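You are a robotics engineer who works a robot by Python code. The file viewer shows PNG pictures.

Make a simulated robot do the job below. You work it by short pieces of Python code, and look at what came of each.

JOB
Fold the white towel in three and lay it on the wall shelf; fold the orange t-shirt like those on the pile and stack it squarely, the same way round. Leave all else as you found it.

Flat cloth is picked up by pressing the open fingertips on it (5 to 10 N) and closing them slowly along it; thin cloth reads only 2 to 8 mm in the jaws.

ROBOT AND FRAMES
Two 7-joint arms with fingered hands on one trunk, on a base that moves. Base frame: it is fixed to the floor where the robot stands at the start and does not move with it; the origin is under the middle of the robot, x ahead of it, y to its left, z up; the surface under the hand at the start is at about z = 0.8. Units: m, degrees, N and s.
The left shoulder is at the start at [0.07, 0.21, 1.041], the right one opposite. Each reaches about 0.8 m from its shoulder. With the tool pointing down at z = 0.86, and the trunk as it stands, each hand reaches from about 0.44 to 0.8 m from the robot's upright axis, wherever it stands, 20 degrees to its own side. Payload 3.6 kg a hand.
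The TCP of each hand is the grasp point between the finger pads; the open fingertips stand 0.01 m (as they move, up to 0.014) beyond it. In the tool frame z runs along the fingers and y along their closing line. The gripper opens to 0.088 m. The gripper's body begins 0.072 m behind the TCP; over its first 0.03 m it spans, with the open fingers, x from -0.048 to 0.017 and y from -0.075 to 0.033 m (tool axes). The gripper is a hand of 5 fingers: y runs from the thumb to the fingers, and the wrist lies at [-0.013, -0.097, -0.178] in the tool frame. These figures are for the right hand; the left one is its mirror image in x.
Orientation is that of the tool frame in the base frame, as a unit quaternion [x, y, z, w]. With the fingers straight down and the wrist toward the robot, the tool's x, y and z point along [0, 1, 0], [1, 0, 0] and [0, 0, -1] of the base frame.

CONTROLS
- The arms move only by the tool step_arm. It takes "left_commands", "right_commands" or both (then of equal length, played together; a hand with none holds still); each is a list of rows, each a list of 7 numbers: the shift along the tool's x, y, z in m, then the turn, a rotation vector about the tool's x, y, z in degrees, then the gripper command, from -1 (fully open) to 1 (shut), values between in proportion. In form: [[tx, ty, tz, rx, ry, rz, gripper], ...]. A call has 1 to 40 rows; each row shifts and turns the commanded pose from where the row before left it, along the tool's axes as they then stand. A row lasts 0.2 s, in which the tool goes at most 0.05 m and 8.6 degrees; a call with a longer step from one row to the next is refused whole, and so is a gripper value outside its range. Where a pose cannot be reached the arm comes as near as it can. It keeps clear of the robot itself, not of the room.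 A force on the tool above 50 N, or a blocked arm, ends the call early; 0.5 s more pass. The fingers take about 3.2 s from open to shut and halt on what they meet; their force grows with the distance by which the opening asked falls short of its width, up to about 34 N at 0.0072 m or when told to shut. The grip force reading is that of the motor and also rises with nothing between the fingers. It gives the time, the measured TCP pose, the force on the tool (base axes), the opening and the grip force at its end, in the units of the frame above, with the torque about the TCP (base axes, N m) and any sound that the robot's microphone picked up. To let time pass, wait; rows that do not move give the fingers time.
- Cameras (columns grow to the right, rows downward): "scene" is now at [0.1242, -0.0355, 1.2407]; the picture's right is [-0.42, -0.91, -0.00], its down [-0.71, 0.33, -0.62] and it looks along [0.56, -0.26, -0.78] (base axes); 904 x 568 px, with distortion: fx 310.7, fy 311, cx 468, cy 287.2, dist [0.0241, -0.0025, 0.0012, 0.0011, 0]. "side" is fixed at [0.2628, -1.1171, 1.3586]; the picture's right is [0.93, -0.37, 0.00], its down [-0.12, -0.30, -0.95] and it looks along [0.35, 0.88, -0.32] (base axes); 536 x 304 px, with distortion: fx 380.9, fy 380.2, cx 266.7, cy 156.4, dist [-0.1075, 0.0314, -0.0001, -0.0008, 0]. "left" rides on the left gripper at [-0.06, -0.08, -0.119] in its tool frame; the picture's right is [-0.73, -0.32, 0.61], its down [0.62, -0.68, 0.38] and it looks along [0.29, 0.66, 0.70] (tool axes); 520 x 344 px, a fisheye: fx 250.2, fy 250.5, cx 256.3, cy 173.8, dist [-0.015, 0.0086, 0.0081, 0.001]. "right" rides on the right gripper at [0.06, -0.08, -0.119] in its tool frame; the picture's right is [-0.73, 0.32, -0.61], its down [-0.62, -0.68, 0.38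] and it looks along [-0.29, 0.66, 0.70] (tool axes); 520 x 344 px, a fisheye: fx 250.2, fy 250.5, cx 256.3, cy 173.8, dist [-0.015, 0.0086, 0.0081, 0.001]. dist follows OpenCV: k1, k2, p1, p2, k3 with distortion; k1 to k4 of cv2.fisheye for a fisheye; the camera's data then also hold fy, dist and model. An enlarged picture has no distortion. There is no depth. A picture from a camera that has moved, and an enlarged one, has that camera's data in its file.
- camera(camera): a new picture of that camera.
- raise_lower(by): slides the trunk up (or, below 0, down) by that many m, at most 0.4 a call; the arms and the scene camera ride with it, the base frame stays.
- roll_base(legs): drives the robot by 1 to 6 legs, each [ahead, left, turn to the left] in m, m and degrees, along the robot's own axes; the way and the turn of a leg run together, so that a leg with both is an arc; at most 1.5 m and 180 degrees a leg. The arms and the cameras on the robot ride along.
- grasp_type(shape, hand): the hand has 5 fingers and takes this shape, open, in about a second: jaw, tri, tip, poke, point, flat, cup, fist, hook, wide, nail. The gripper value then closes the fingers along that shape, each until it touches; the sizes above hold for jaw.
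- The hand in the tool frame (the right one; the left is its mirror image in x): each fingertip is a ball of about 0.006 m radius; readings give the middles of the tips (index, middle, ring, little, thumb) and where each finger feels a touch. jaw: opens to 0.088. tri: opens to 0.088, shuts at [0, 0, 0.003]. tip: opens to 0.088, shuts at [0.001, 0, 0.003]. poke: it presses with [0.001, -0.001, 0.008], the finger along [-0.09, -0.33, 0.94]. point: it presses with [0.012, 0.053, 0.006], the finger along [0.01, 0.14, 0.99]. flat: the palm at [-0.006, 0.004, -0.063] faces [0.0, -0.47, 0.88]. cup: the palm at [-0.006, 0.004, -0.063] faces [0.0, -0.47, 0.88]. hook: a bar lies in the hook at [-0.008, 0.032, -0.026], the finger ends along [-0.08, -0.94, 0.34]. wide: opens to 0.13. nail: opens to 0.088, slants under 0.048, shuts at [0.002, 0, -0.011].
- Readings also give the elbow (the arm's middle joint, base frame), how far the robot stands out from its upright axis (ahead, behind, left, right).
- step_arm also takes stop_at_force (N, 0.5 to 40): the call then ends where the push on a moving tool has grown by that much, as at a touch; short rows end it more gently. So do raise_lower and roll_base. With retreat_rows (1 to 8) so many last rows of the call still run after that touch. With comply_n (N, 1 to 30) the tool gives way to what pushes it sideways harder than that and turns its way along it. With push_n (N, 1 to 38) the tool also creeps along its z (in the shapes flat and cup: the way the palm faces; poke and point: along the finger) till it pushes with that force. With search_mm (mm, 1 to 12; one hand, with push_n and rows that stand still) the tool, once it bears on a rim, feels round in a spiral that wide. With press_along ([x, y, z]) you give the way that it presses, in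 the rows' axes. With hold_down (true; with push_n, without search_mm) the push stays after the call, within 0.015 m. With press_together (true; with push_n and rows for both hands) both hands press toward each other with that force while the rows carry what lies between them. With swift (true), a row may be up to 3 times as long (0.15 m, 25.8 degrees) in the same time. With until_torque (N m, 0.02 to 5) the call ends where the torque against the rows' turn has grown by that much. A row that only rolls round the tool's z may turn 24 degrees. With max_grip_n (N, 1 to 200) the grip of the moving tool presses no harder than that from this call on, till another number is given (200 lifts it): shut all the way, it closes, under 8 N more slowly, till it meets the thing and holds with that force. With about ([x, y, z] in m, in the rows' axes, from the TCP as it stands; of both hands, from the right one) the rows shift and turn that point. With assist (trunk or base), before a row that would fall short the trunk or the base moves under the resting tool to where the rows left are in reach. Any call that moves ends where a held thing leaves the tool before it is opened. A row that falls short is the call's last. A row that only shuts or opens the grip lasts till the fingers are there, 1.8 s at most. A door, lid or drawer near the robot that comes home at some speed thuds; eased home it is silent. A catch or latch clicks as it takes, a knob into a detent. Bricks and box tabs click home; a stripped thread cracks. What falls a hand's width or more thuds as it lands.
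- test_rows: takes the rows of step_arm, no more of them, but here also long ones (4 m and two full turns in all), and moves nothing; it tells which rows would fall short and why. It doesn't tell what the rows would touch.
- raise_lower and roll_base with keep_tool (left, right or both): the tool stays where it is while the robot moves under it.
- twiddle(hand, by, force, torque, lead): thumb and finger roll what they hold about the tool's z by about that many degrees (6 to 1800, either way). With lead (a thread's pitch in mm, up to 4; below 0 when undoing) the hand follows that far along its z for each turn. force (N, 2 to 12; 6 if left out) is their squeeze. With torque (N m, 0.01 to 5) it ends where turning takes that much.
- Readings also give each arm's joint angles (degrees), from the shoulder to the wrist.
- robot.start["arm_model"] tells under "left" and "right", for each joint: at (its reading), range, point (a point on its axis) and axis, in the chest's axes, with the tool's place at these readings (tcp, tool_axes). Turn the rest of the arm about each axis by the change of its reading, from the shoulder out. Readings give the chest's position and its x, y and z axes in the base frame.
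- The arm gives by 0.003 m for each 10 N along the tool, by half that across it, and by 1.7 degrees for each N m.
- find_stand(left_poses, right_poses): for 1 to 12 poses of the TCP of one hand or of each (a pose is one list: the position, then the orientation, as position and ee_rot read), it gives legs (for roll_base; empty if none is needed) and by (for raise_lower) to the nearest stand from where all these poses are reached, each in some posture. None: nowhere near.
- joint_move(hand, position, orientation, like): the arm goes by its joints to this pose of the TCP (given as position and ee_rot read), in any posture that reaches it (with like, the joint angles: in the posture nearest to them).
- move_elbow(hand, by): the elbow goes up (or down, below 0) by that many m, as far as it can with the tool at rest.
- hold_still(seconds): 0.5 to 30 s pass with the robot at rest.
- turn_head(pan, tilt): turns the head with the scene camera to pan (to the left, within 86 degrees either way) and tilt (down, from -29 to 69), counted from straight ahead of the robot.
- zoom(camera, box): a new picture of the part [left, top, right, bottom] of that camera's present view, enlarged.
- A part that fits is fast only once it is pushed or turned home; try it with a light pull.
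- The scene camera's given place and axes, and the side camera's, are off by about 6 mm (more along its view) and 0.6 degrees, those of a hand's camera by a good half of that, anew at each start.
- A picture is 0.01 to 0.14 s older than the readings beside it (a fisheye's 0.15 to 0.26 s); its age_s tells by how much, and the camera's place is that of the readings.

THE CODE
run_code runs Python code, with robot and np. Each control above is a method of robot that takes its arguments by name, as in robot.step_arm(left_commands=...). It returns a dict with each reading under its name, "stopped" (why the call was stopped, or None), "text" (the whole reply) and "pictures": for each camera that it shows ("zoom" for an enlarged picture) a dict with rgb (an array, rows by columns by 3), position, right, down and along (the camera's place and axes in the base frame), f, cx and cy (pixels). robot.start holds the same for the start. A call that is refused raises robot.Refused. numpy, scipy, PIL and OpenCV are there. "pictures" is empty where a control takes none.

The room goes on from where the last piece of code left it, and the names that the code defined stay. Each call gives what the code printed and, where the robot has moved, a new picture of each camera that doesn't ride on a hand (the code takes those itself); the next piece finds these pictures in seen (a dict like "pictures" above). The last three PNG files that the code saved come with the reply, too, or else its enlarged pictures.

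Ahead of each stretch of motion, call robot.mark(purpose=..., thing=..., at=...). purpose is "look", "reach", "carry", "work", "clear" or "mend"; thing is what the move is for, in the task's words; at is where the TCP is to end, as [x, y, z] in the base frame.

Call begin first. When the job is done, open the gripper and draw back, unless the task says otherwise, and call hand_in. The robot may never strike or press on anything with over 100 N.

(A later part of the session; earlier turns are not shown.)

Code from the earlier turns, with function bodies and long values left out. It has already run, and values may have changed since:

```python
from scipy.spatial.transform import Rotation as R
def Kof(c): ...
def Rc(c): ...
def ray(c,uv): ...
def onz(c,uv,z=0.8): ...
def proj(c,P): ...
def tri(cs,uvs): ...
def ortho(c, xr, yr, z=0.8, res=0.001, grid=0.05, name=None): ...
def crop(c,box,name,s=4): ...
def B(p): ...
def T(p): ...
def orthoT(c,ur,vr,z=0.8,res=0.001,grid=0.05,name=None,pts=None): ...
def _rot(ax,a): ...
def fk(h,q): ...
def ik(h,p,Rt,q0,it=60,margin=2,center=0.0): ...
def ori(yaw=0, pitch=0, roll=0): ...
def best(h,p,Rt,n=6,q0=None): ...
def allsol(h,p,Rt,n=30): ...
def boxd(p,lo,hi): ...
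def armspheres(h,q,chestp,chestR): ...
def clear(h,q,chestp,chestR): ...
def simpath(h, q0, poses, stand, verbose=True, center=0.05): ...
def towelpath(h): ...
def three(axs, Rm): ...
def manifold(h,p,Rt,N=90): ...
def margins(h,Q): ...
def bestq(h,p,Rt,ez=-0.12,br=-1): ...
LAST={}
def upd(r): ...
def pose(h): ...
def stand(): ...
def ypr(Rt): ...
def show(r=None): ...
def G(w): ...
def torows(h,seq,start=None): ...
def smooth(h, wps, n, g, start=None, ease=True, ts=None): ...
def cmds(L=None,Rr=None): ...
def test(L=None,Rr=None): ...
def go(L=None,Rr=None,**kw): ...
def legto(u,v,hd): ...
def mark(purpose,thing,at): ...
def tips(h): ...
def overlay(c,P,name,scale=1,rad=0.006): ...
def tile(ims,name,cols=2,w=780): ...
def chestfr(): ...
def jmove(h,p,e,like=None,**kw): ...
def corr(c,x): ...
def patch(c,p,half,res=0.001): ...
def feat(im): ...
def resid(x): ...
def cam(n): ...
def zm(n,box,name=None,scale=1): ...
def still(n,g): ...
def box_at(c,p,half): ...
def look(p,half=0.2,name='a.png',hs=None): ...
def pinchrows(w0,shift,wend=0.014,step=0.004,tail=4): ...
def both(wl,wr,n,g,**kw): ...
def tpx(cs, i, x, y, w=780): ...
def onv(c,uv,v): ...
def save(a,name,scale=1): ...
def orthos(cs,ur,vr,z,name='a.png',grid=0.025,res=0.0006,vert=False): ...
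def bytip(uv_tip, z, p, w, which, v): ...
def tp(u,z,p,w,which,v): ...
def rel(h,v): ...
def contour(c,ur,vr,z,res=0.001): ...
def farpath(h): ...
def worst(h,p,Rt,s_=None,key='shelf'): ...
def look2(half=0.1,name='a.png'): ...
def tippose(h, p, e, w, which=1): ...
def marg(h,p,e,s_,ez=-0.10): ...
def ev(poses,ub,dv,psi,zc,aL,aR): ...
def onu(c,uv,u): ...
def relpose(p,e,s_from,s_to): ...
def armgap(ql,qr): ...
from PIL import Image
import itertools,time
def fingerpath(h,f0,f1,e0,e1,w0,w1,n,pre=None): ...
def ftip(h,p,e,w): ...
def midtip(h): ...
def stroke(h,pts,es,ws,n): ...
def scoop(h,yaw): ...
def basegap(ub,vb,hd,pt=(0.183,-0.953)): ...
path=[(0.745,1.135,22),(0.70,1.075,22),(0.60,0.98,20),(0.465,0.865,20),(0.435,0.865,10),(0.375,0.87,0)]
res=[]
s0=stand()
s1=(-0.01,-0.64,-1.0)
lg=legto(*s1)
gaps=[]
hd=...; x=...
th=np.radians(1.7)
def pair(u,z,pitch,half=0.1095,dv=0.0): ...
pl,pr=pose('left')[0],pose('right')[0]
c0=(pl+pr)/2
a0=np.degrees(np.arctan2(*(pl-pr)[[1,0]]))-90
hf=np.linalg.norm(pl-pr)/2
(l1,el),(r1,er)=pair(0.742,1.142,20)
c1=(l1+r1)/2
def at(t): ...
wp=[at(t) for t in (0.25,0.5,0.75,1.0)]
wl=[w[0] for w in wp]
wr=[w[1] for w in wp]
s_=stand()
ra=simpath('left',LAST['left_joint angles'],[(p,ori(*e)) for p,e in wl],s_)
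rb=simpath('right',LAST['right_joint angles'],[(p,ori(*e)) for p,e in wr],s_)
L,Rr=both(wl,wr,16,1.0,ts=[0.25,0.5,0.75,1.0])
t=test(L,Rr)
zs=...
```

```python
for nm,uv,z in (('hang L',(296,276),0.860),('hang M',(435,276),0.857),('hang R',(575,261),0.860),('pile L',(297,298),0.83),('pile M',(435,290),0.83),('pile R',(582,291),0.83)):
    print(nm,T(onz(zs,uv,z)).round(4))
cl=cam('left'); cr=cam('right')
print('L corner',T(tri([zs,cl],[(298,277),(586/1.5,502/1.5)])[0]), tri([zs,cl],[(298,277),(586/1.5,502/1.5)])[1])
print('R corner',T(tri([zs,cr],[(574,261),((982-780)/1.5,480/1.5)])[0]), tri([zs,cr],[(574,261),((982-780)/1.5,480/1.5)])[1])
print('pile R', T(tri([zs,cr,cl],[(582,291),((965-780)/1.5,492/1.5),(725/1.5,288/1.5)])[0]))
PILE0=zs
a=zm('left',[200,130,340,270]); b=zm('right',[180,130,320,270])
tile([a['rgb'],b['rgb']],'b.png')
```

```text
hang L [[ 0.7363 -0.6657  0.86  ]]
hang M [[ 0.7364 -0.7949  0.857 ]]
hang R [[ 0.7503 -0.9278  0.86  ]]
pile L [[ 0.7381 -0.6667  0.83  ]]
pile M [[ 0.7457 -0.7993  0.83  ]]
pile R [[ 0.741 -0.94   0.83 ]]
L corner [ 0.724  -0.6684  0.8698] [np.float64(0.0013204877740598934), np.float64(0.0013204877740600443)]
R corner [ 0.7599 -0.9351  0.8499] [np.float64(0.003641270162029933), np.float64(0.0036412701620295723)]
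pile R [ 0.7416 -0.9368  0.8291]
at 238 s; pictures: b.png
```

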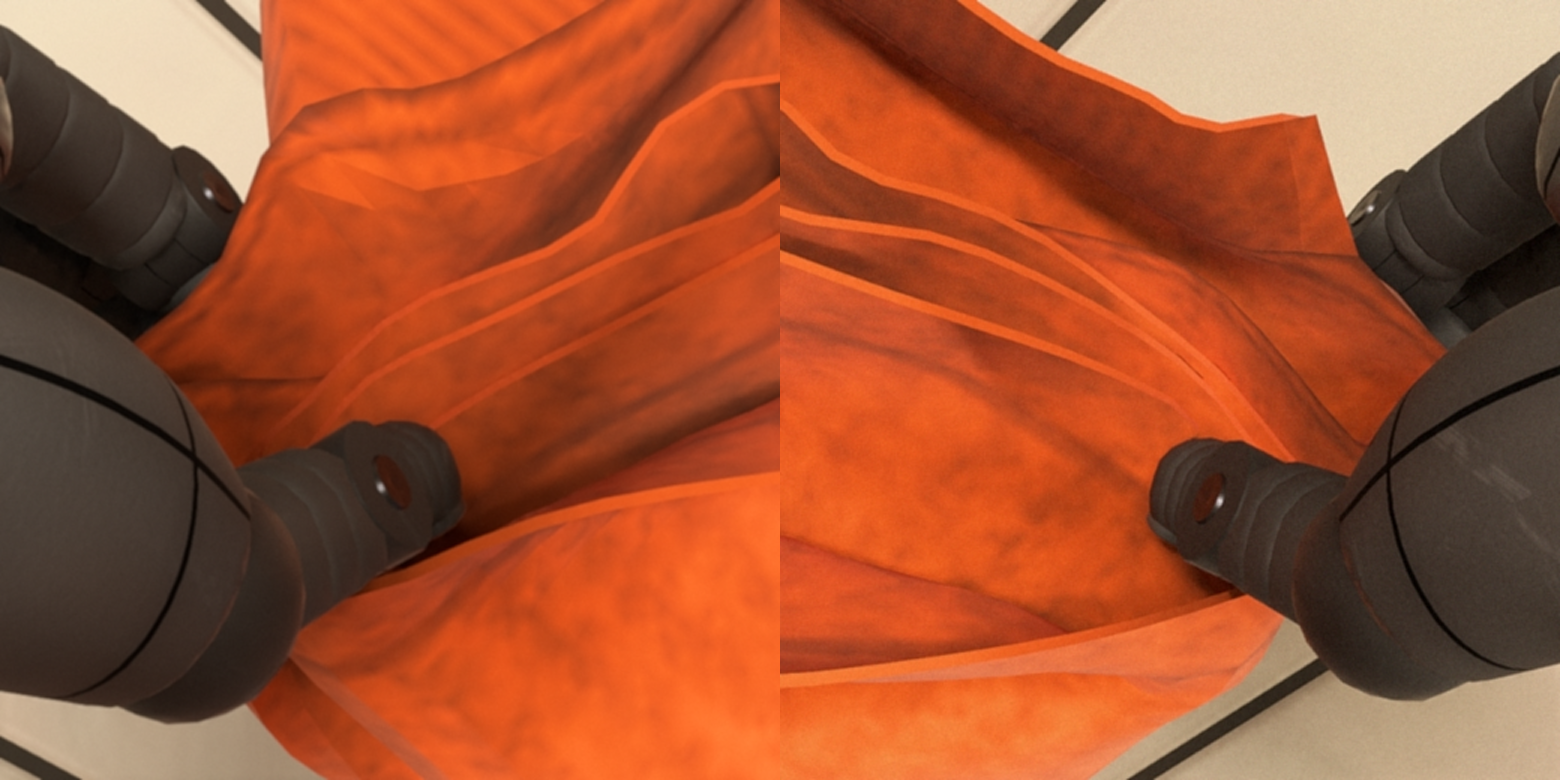

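```python
pts=[(0.733,1.114,20),(0.694,1.078,21),(0.60,0.99,22),(0.51,0.905,22)]
wp=[pair(u,z,p,dv=-0.002) for u,z,p in pts]
wl=[w[0] for w in wp]; wr=[w[1] for w in wp]
s_=stand()
ra=simpath('left',LAST['left_joint angles'],[(p,ori(*e)) for p,e in wl],s_); rb=simpath('right',LAST['right_joint angles'],[(p,ori(*e)) for p,e in wr],s_)
print([round(armgap(a[3],b[3]),3) for a,b in zip(ra,rb)])
L,Rr=both(wl,wr,18,1.0); t=test(L,Rr)
if 'every row is in reach' in t['text']:
    go(L,Rr)
    sc=cam('scene')
    zs=zm('scene',box_at(sc,[0.58,-0.80,0.85],0.36),'a.png')
    cl=cam('left'); cr=cam('right')
    tile([cl['rgb'],cr['rgb']],'c.png')
    orthos([zs],(0.33,0.80),(-1.0,-0.62),0.85,'b.png',grid=0.025,res=0.0005)
```

```text
l [ 0.7298 -0.6966  1.114 ] err 0.000 mg 29 [  98.    6. -104.   53.   66.  -38.   47.] elb [ 0.37 -0.44  1.27] {}
l [ 0.6908 -0.6977  1.078 ] err 0.000 mg 36 [ 92.  13. -97.  70.  46. -44.  61.] elb [ 0.37 -0.4   1.23] {}
l [ 0.5968 -0.7005  0.99  ] err 0.000 mg 22 [ 73.  21. -89.  94.  19. -59.  73.] elb [ 0.35 -0.36  1.14] {}
l [ 0.5068 -0.7032  0.905 ] err 0.000 mg 14 [ 53.  22. -85. 105.  -1. -67.  75.] elb [ 0.3  -0.35  1.05] {}
r [ 0.7362 -0.9155  1.114 ] err 0.000 mg 37 [ 96.  39. -98.  61.  81. -33.  18.] elb [ 0.31 -1.03  1.25] {}
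r [ 0.6972 -0.9166  1.078 ] err 0.000 mg 48 [ 89.  48. -92.  77.  63. -33.  32.] elb [ 0.28 -1.07  1.22] {}
r [ 0.6032 -0.9194  0.99  ] err 0.000 mg 43 [ 64.  62. -77. 101.  34. -35.  52.] elb [ 0.21 -1.12  1.16] {}
r [ 0.5132 -0.9221  0.905 ] err 0.000 mg 31 [ 38.  69. -66. 113.   6. -33.  70.] elb [ 0.14 -1.13  1.13] {}
[np.float64(0.118), np.float64(0.118), np.float64(0.119), np.float64(0.119)]
TEST: every row is in reach
left fingertips at the last pose, as now bent (base frame): [[0.238, -0.848, 0.905], [0.242, -0.834, 0.906], [0.248, -0.82, 0.905], [0.254, -0.808, 0.916], [0.225, -0.84, 0.904]]
right fingertips at the last pose, as now bent (base frame): [[0.175, -1.042, 0.907], [0.17, -1.053, 0.905], [0.16, -1.064, 0.906], [0.156, -1.077, 0.916], [0.161, -1.039, 0.905]]
  | left joints allow a turn about the tool's z of: [250.0, -20.0]
  | right joints allow a turn about the tool's z of: [60.0, -310.0]
l [ 0.5066 -0.7039  0.905 ] ypr [-19.8  21.8  -0.4] F [-0.1 -0.3 -1.4] w 0.0024 gf 21.2 q [  83   17 -119  106    8  -65  109] elb [ 0.36 -0.38  1.18]
r [ 0.5124 -0.9202  0.9057] ypr [10.7 22.   0.1] F [ 0.4 -0.1 -1. ] w 0.0056 gf 21.8 q [ 66  70 -98 114  -2 -34  88] elb [ 0.16 -1.14  1.17]
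stand [-0.009 -0.645 -1.4    1.226] t 243.5
at 244 s; pictures: scene, side, a.png, c.png, b.png
```

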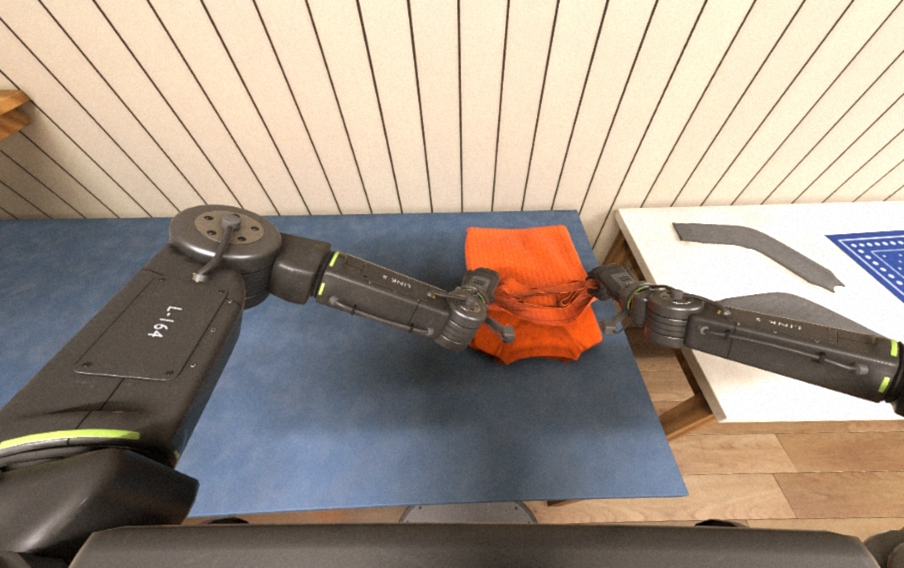

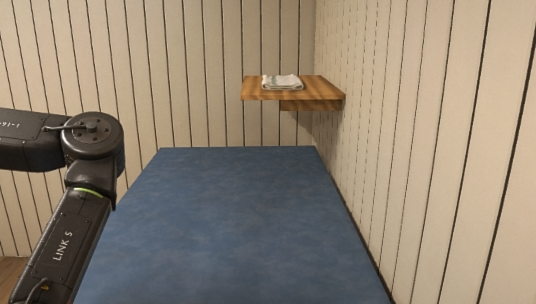

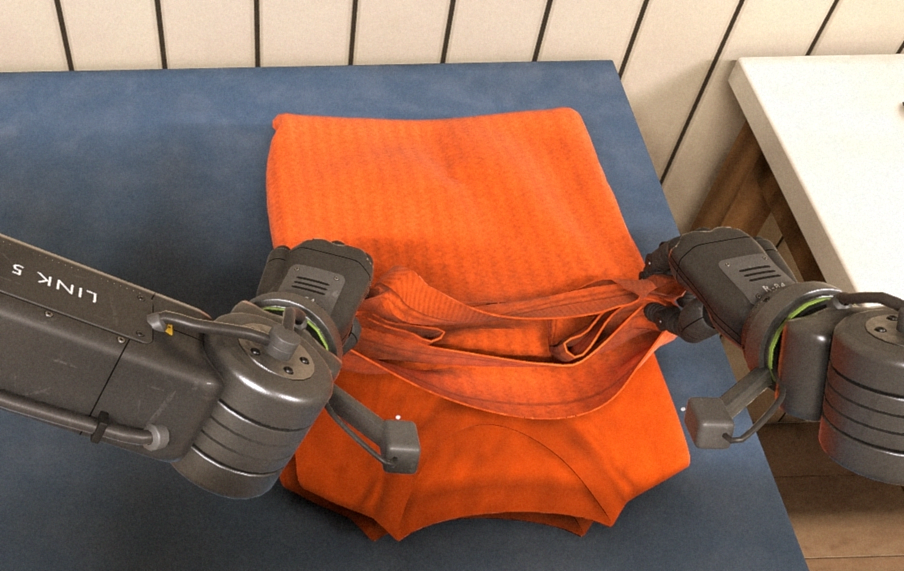

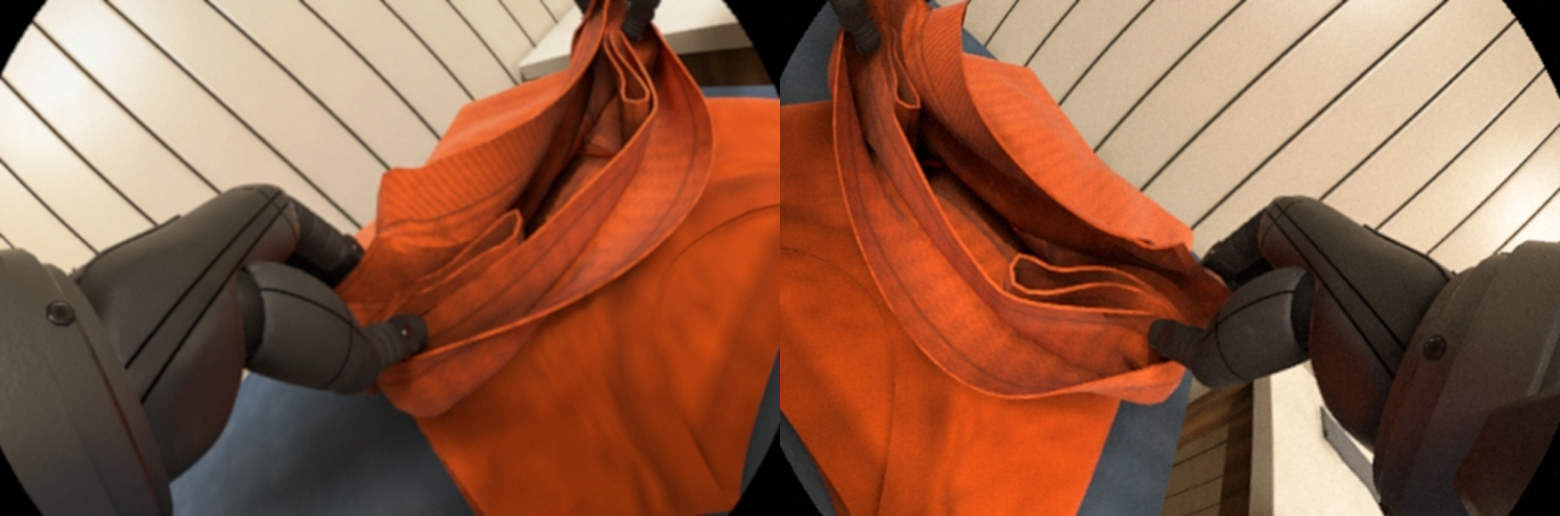

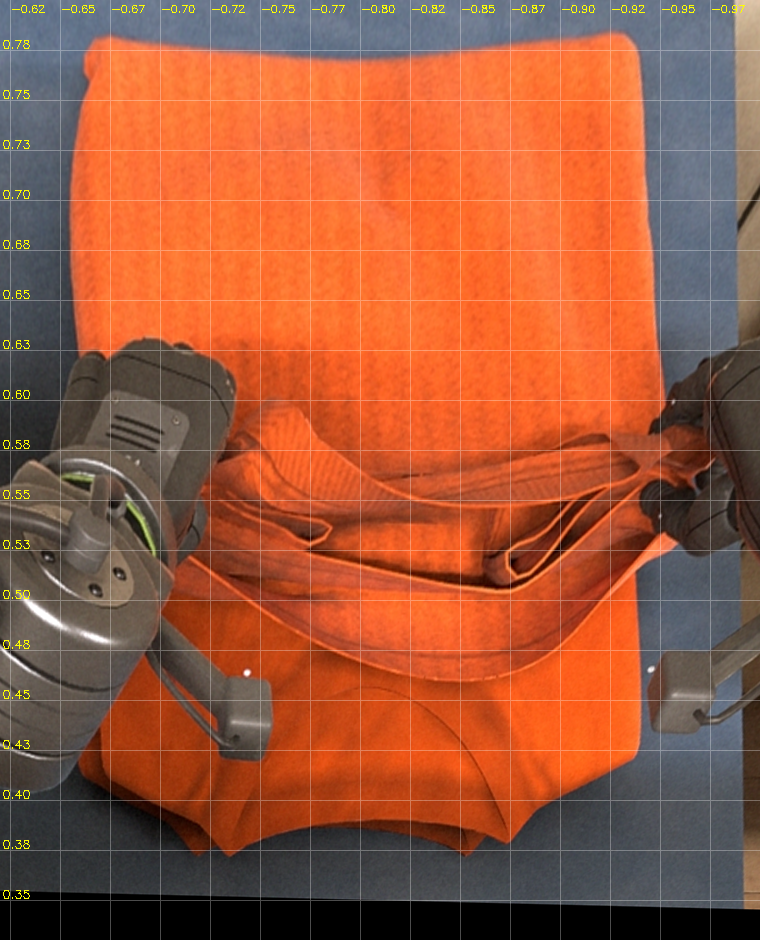

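```python
for nm,cs_,uvs in (('R far',[zs,cl],[(577,110),(467/1.5,103/1.5)]),('L far',[zs,cr],[(278,114),((1031-780)/1.5,68/1.5)])):
    P,e=tri(cs_,uvs); print(nm,T(P).round(4),np.round(e,4))
a=zm('left',box_at(cl,[0.75,-0.92,0.85],0.13)); b=zm('right',box_at(cr,[0.75,-0.68,0.85],0.13))
c=zm('scene',box_at(sc,[0.70,-0.665,0.84],0.10)); d=zm('scene',box_at(sc,[0.70,-0.93,0.84],0.10))
tile([a['rgb'],b['rgb'],c['rgb'],d['rgb']],'a.png'); print(a['rgb'].shape,c['rgb'].shape)
```

```text
R far [ 0.7575 -0.9287  0.8693] [0.0002 0.0002]
L far [ 0.7541 -0.6673  0.8744] [0.0009 0.0009]
(520, 520, 3) (571, 904, 3)
at 244 s; pictures: a.png
```

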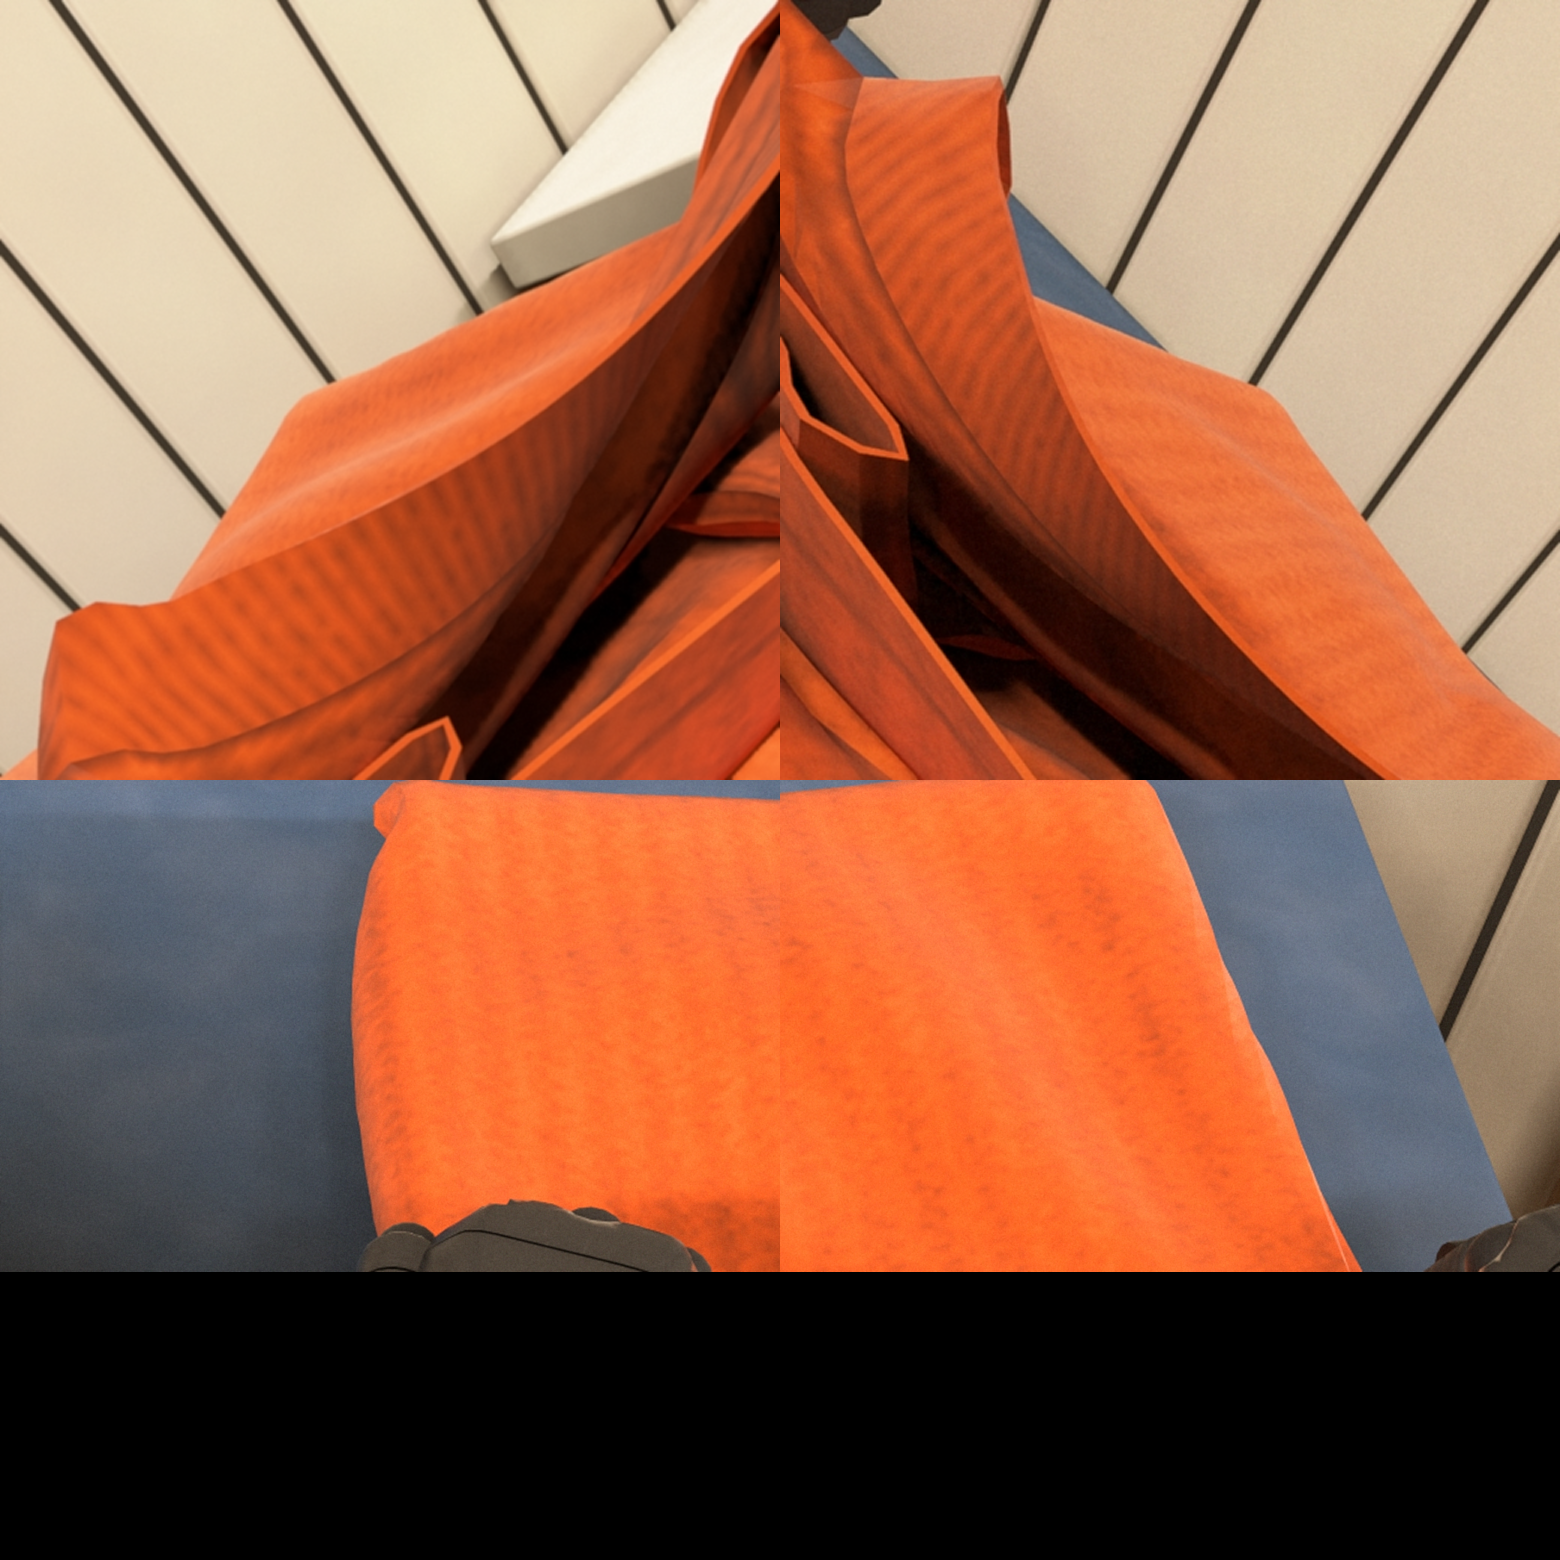

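```python
wp=[pair(0.478,0.884,23,dv=-0.002),pair(0.457,0.861,23,dv=-0.002)]
L,Rr=both([w[0] for w in wp],[w[1] for w in wp],7,1.0); t=test(L,Rr)
if 'every row is in reach' in t['text']:
    go(L,Rr)
    sc=cam('scene')
    zs=zm('scene',box_at(sc,[0.58,-0.80,0.85],0.36),'a.png')
    cl=cam('left'); cr=cam('right')
    tile([cl['rgb'],cr['rgb']],'c.png')
    orthos([zs],(0.33,0.80),(-1.0,-0.62),0.85,'b.png',grid=0.025,res=0.0005)
    for h in('left','right'): print(T(tips(h)).round(4))
```

```text
TEST: every row is in reach
left fingertips at the last pose, as now bent (base frame): [[0.188, -0.831, 0.861], [0.193, -0.816, 0.862], [0.198, -0.802, 0.861], [0.204, -0.79, 0.871], [0.176, -0.823, 0.86]]
right fingertips at the last pose, as now bent (base frame): [[0.125, -1.027, 0.862], [0.12, -1.038, 0.861], [0.11, -1.049, 0.862], [0.106, -1.062, 0.872], [0.11, -1.024, 0.86]]
  | left joints allow a turn about the tool's z of: [350.0, -10.0]
  | right joints allow a turn about the tool's z of: [50.0, -290.0]
l [ 0.4549 -0.7041  0.8613] ypr [-20.2  23.2   0.4] F [ 1.2 -0.8  0.7] w 0.0024 gf 22.1 q [  77   14 -124  109   -2  -74  114] elb [ 0.36 -0.39  1.14]
r [ 0.4607 -0.9236  0.8616] ypr [10.9 22.9 -0.1] F [1.8 0.3 0.8] w 0.0056 gf 21.5 q [ 53  72 -96 117 -22 -36 101] elb [ 0.14 -1.14  1.15]
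stand [-0.009 -0.645 -1.4    1.225] t 246.5
[[ 0.4649 -0.7132  0.8619]
 [ 0.4655 -0.6991  0.8618]
 [ 0.4649 -0.6831  0.8619]
 [ 0.4663 -0.6701  0.872 ]
 [ 0.451  -0.7104  0.86  ]]
[[ 0.474  -0.9206  0.8637]
 [ 0.4732 -0.9314  0.8615]
 [ 0.4673 -0.9461  0.8637]
 [ 0.4676 -0.9597  0.8728]
 [ 0.4588 -0.9216  0.8613]]
at 247 s; pictures: scene, side, a.png, c.png, b.png
```

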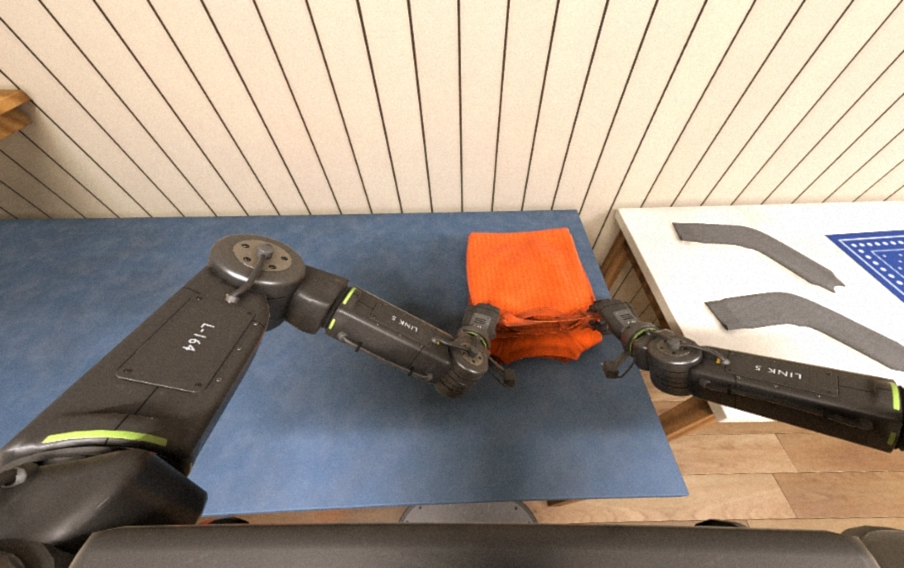

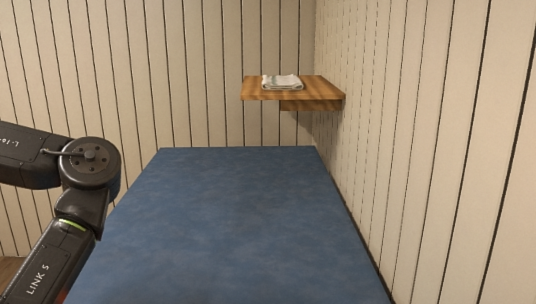

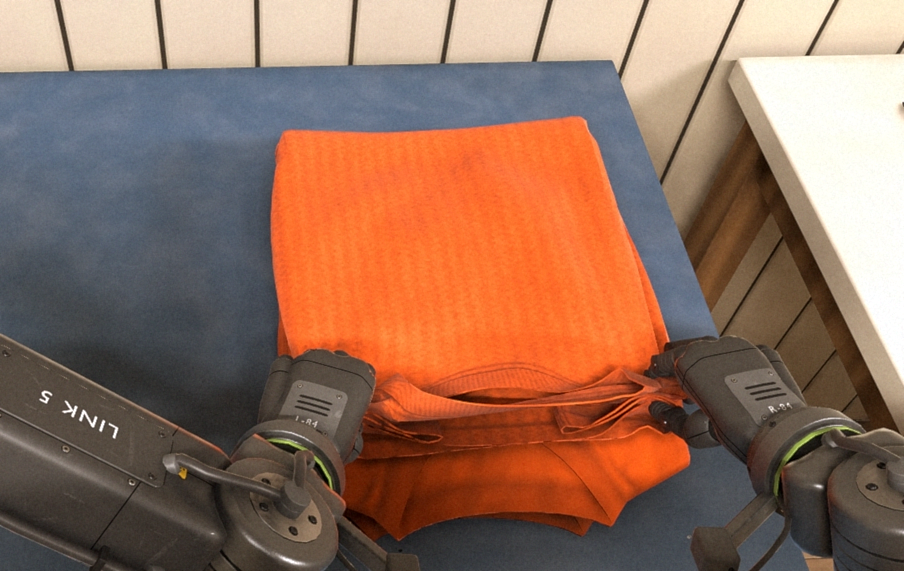

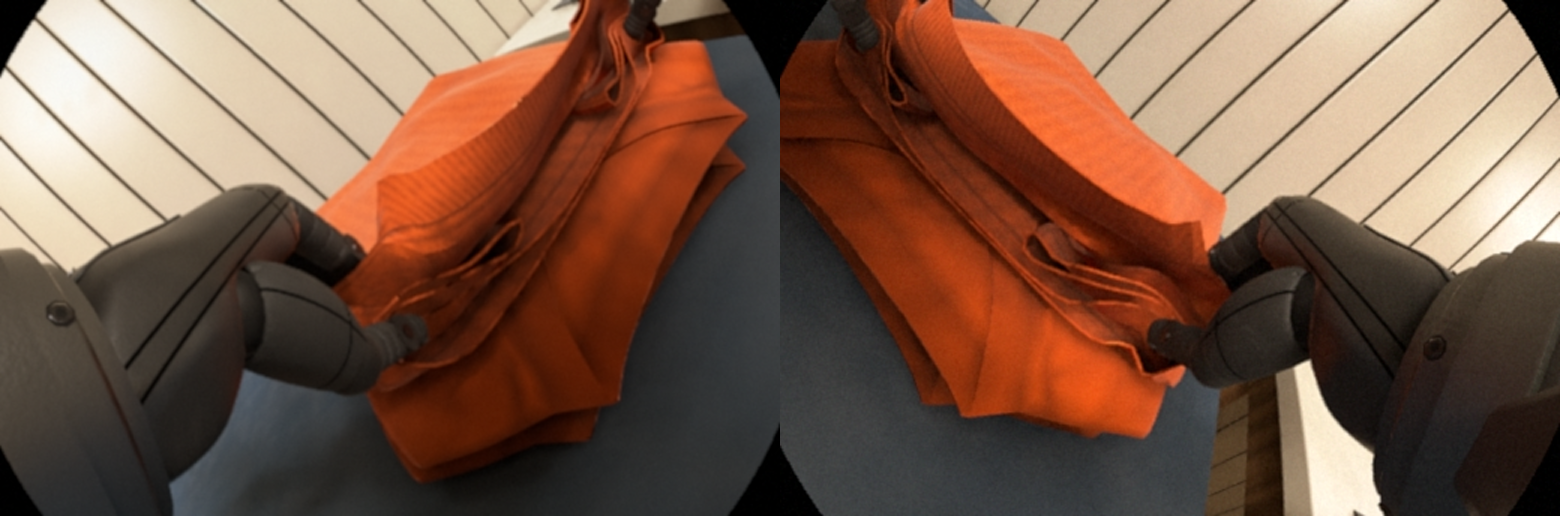

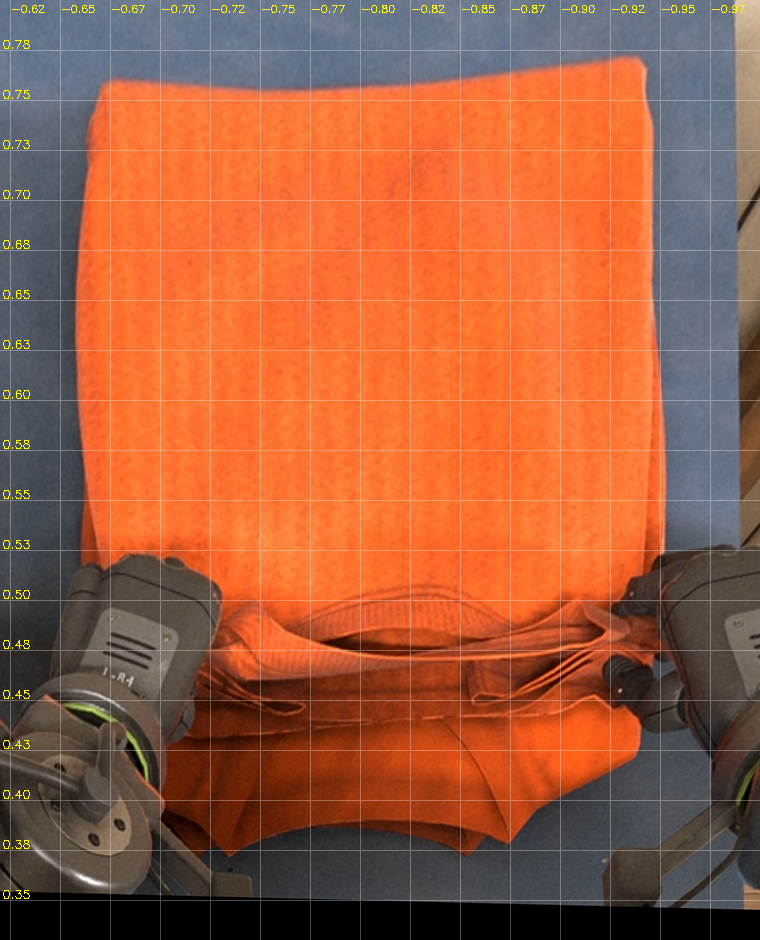

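```python
pl,Rl=pose('left'); pr,Rr_=pose('right'); eL=tuple(ypr(Rl)); eR=tuple(ypr(Rr_))
fL=ftip('left',pl,eL,0.004); fR=ftip('right',pr,eR,0.004); print(fL,fR)
L=fingerpath('left',fL,fL+[-0.006,0,-0.001],eL,(-18,6,0),0.004,0.056,11)
Rr=fingerpath('right',fR,fR+[-0.006,0,-0.001],eR,(9,6,0),0.004,0.056,11)
print(L[-1][0],Rr[-1][0]); t=test(L,Rr)
if 'every row is in reach' in t['text']:
    mark('clear','orange t-shirt: let go on the pile',L[-1][0])
    go(L,Rr)
    sc=cam('scene')
    zs=zm('scene',box_at(sc,[0.55,-0.80,0.85],0.33),'a.png')
    cl=cam('left'); cr=cam('right')
    a=zm('left',[200,120,370,290]); b=zm('right',[150,120,320,290])
    tile([cl['rgb'],cr['rgb'],a['rgb'],b['rgb']],'c.png')
    orthos([zs,cl,cr],(0.33,0.60),(-1.0,-0.62),0.845,'b.png',grid=0.025,res=0.0005,vert=True)
    for h in('left','right'): print(T(tips(h)).round(4))
```

```text
[ 0.4636 -0.7051  0.8617] [ 0.4694 -0.924   0.862 ]
[ 0.4246 -0.6965  0.8601] [ 0.4294 -0.9274  0.8604]
TEST: every row is in reach
left fingertips at the last pose, as now bent (base frame): [[0.163, -0.812, 0.856], [0.167, -0.798, 0.858], [0.171, -0.784, 0.859], [0.179, -0.774, 0.87], [0.15, -0.805, 0.86]]
right fingertips at the last pose, as now bent (base frame): [[0.094, -1.021, 0.857], [0.089, -1.031, 0.856], [0.079, -1.042, 0.86], [0.077, -1.055, 0.87], [0.08, -1.017, 0.859]]
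  | left joints allow a turn about the tool's z of: [210.0, -90.0]
  | right joints allow a turn about the tool's z of: [50.0, -30.0]
l [ 0.4236 -0.697   0.8599] ypr [-17.9   6.3   0. ] F [ 0.2 -0.2 -0.9] w 0.055 gf 0.0 q [  80   14 -119  112   21  -71  107] elb [ 0.36 -0.39  1.16]
r [ 0.429  -0.9274  0.8597] ypr [9.  5.9 0.2] F [ 1.1 -0.2 -0.2] w 0.058 gf 0.1 q [  65   74 -103  121   14  -40   76] elb [ 0.14 -1.15  1.17]
stand [-0.01  -0.645 -1.4    1.226] t 251.7
[[ 0.4547 -0.7124  0.8601]
 [ 0.4591 -0.699   0.8602]
 [ 0.4633 -0.6855  0.8635]
 [ 0.4668 -0.6729  0.8742]
 [ 0.3913 -0.6869  0.8538]]
[[ 0.462  -0.9168  0.8595]
 [ 0.4639 -0.9321  0.8599]
 [ 0.4673 -0.9455  0.8618]
 [ 0.469  -0.958   0.8739]
 [ 0.3955 -0.9323  0.8526]]
at 252 s; pictures: scene, side, a.png, c.png, b.png
```

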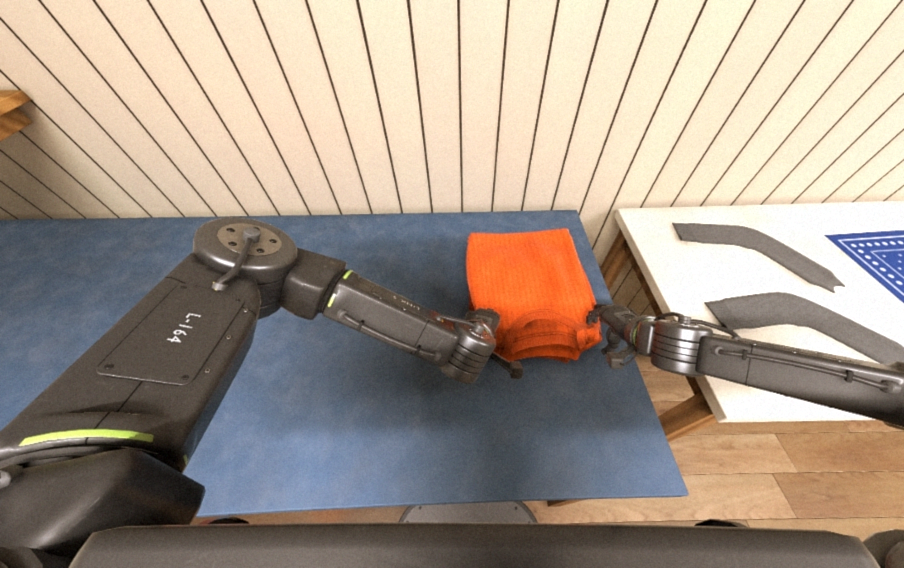

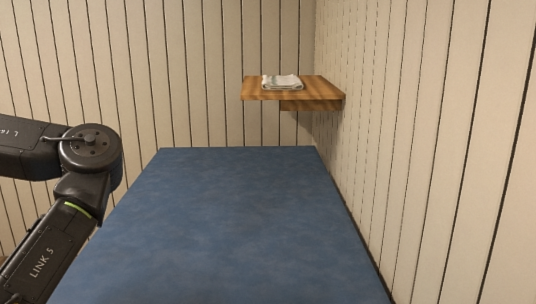

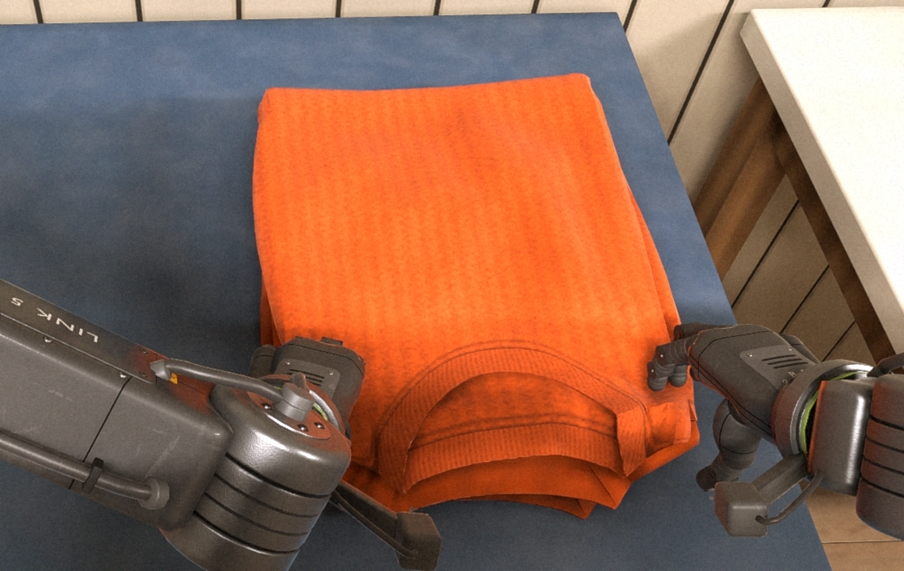

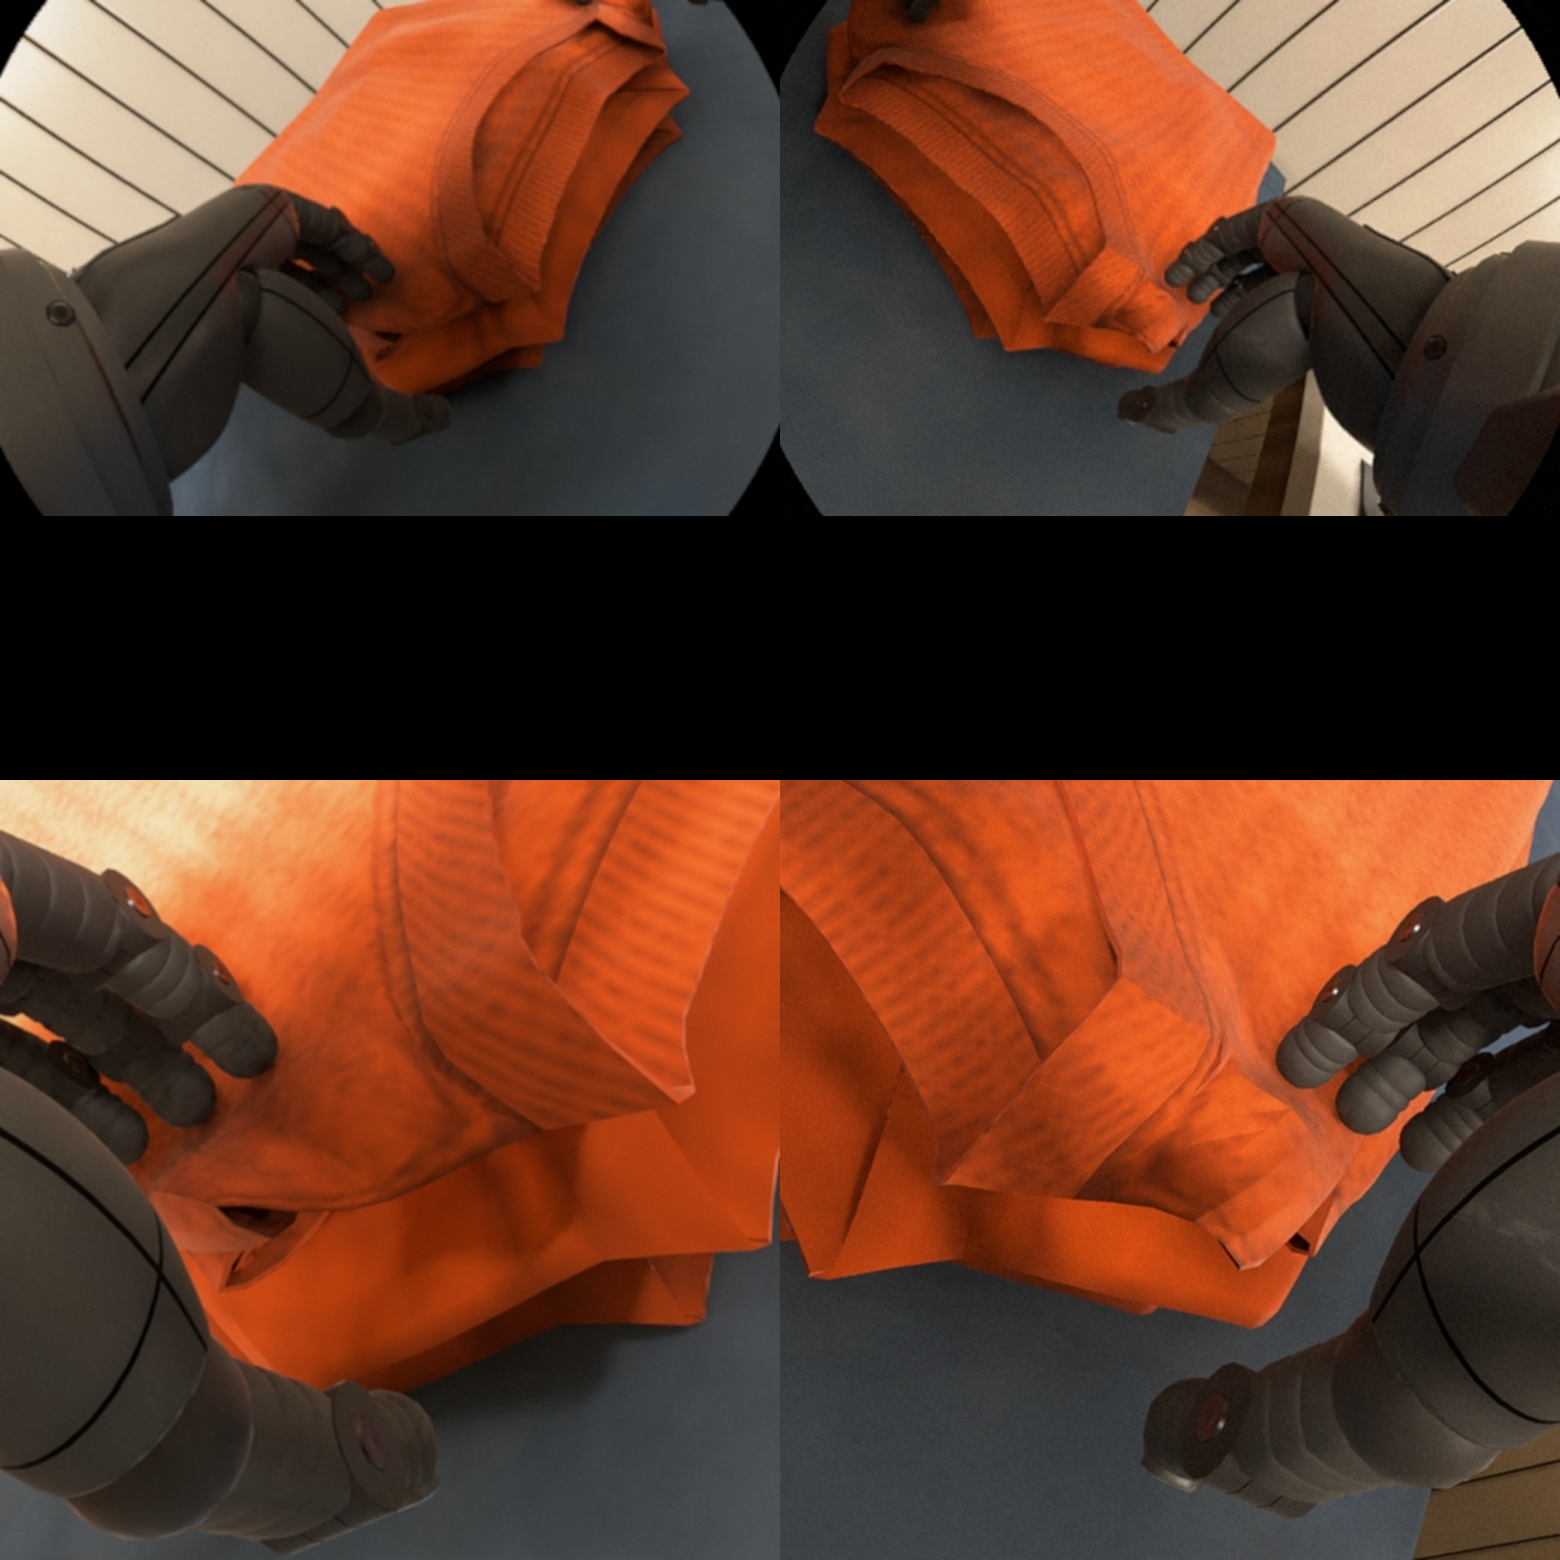

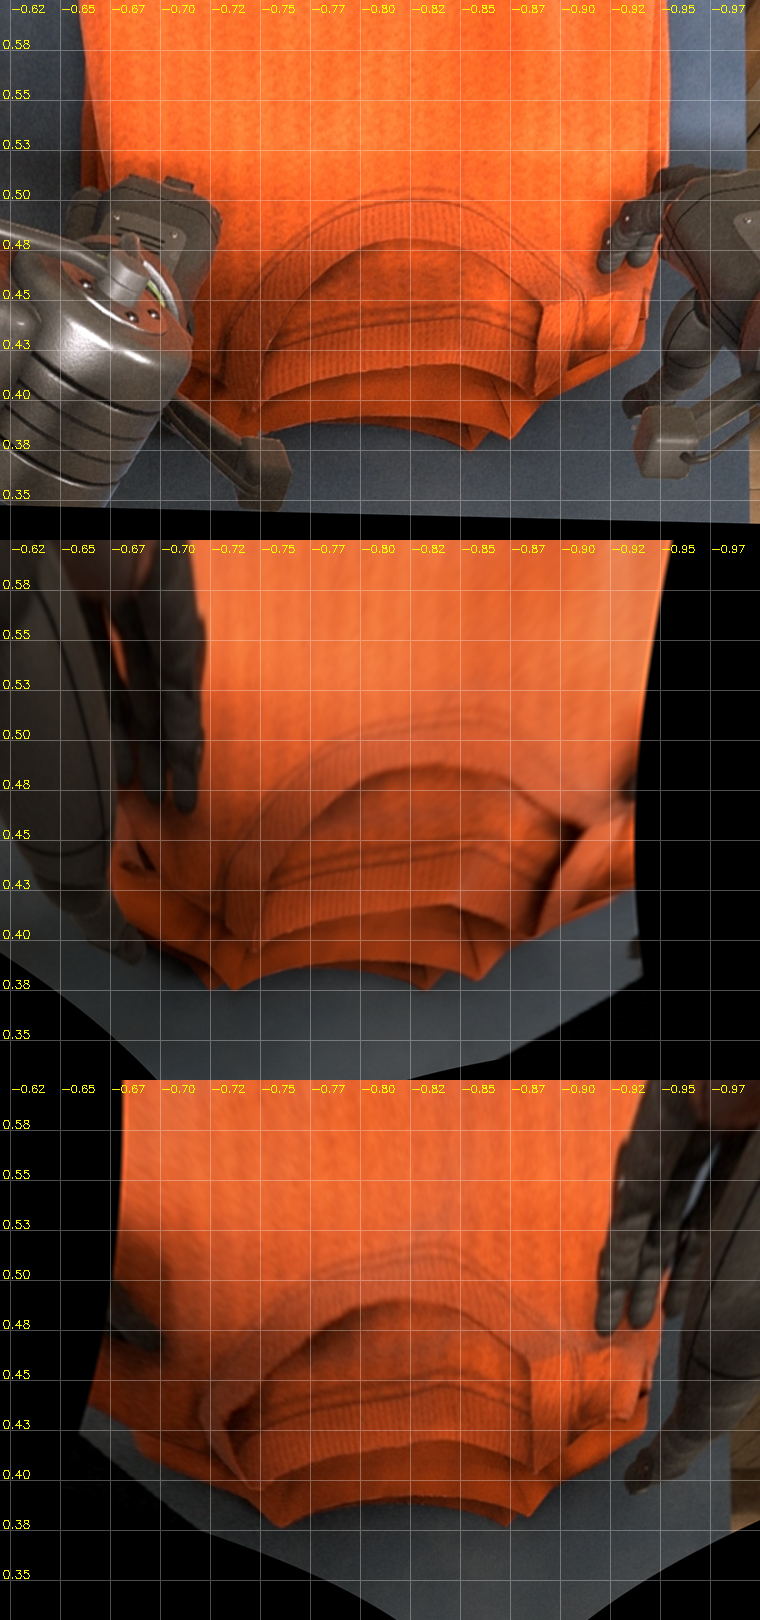

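```python
W=0.056
fR=ftip('right',pose('right')[0],ypr(pose('right')[1]),W); print(fR,midtip('right'))
wr=[tippose('right',fR+[-0.022,0.003,-0.003],(8,3,0),W,1),tippose('right',fR+[-0.045,0.005,-0.004],(6,0,0),W,1),tippose('right',fR+[-0.056,0.004,0.02],(6,0,0),W,1),((0.40,-0.95,0.95),(4,0,0)),((0.44,-0.99,1.03),(0,0,0))]
pl=pose('left')[0]
wl=[(pl+[-0.002,0,0.012],(-18,5,0)),(pl+[-0.004,0.005,0.04],(-16,3,0)),(pl+[-0.002,0.025,0.075],(-13,2,0)),((0.435,-0.60,0.99),(-7,0,0)),((0.45,-0.52,1.03),(0,0,0))]
n=19; ts=[0.16,0.34,0.48,0.73,1.0]
gs=[G(W)]*10+list(np.linspace(G(W),-1,6))+[-1]*3
L,Rr=both(wl,wr,n,gs,ts=ts); t=test(L,Rr)
if 'every row is in reach' in t['text']:
    mark('clear','orange t-shirt: smooth the shoulder and draw back',wr[-1][0])
    go(L,Rr)
    sc=cam('scene')
    zs=zm('scene',box_at(sc,[0.56,-0.80,0.85],0.33),'a.png')
    cl=cam('left'); cr=cam('right')
    tile([cl['rgb'],cr['rgb']],'c.png')
    orthoT(zs,(0.33,0.80),(-1.0,-0.62),z=0.853,res=0.0005,grid=0.025,name='/tmp/t1.png'); orthoT(PILE0,(0.33,0.80),(-1.0,-0.62),z=0.83,res=0.0005,grid=0.025,name='/tmp/t2.png')
    save(np.hstack([np.array(Image.open('/tmp/t1.png')),np.array(Image.open('/tmp/t2.png'))]),'b.png')
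```

```text
[ 0.463  -0.924   0.8602] [ 0.463  -0.9244  0.8597]
TEST: every row is in reach
left fingertips at the last pose, as now bent (base frame): [[0.272, -0.661, 1.027], [0.277, -0.648, 1.026], [0.282, -0.634, 1.03], [0.287, -0.623, 1.041], [0.21, -0.632, 1.027]]
right fingertips at the last pose, as now bent (base frame): [[0.103, -1.088, 1.026], [0.098, -1.102, 1.027], [0.093, -1.114, 1.029], [0.091, -1.127, 1.041], [0.036, -1.069, 1.027]]
  | left joints allow a turn about the tool's z of: [160.0, -110.0]
  | right joints allow a turn about the tool's z of: [30.0, -100.0]
l [ 0.4502 -0.5199  1.0295] ypr [-0.1 -0.3 -0.2] F [-0.2 -0.5 -0.9] w 0.0828 gf 0.0 q [ 113   47 -119  132   55  -70   96] elb [ 0.29 -0.24  1.3 ]
r [ 0.4394 -0.9895  1.0298] ypr [ 0.3 -0.1 -0.2] F [ 0.3 -0.4 -0.5] w 0.0838 gf 0.0 q [ 86  86 -90 126  62 -60  46] elb [ 0.1  -1.16  1.22]
stand [-0.01  -0.645 -1.4    1.226] t 256.1
at 256 s; pictures: scene, side, t1.png, t2.png, b.png
```

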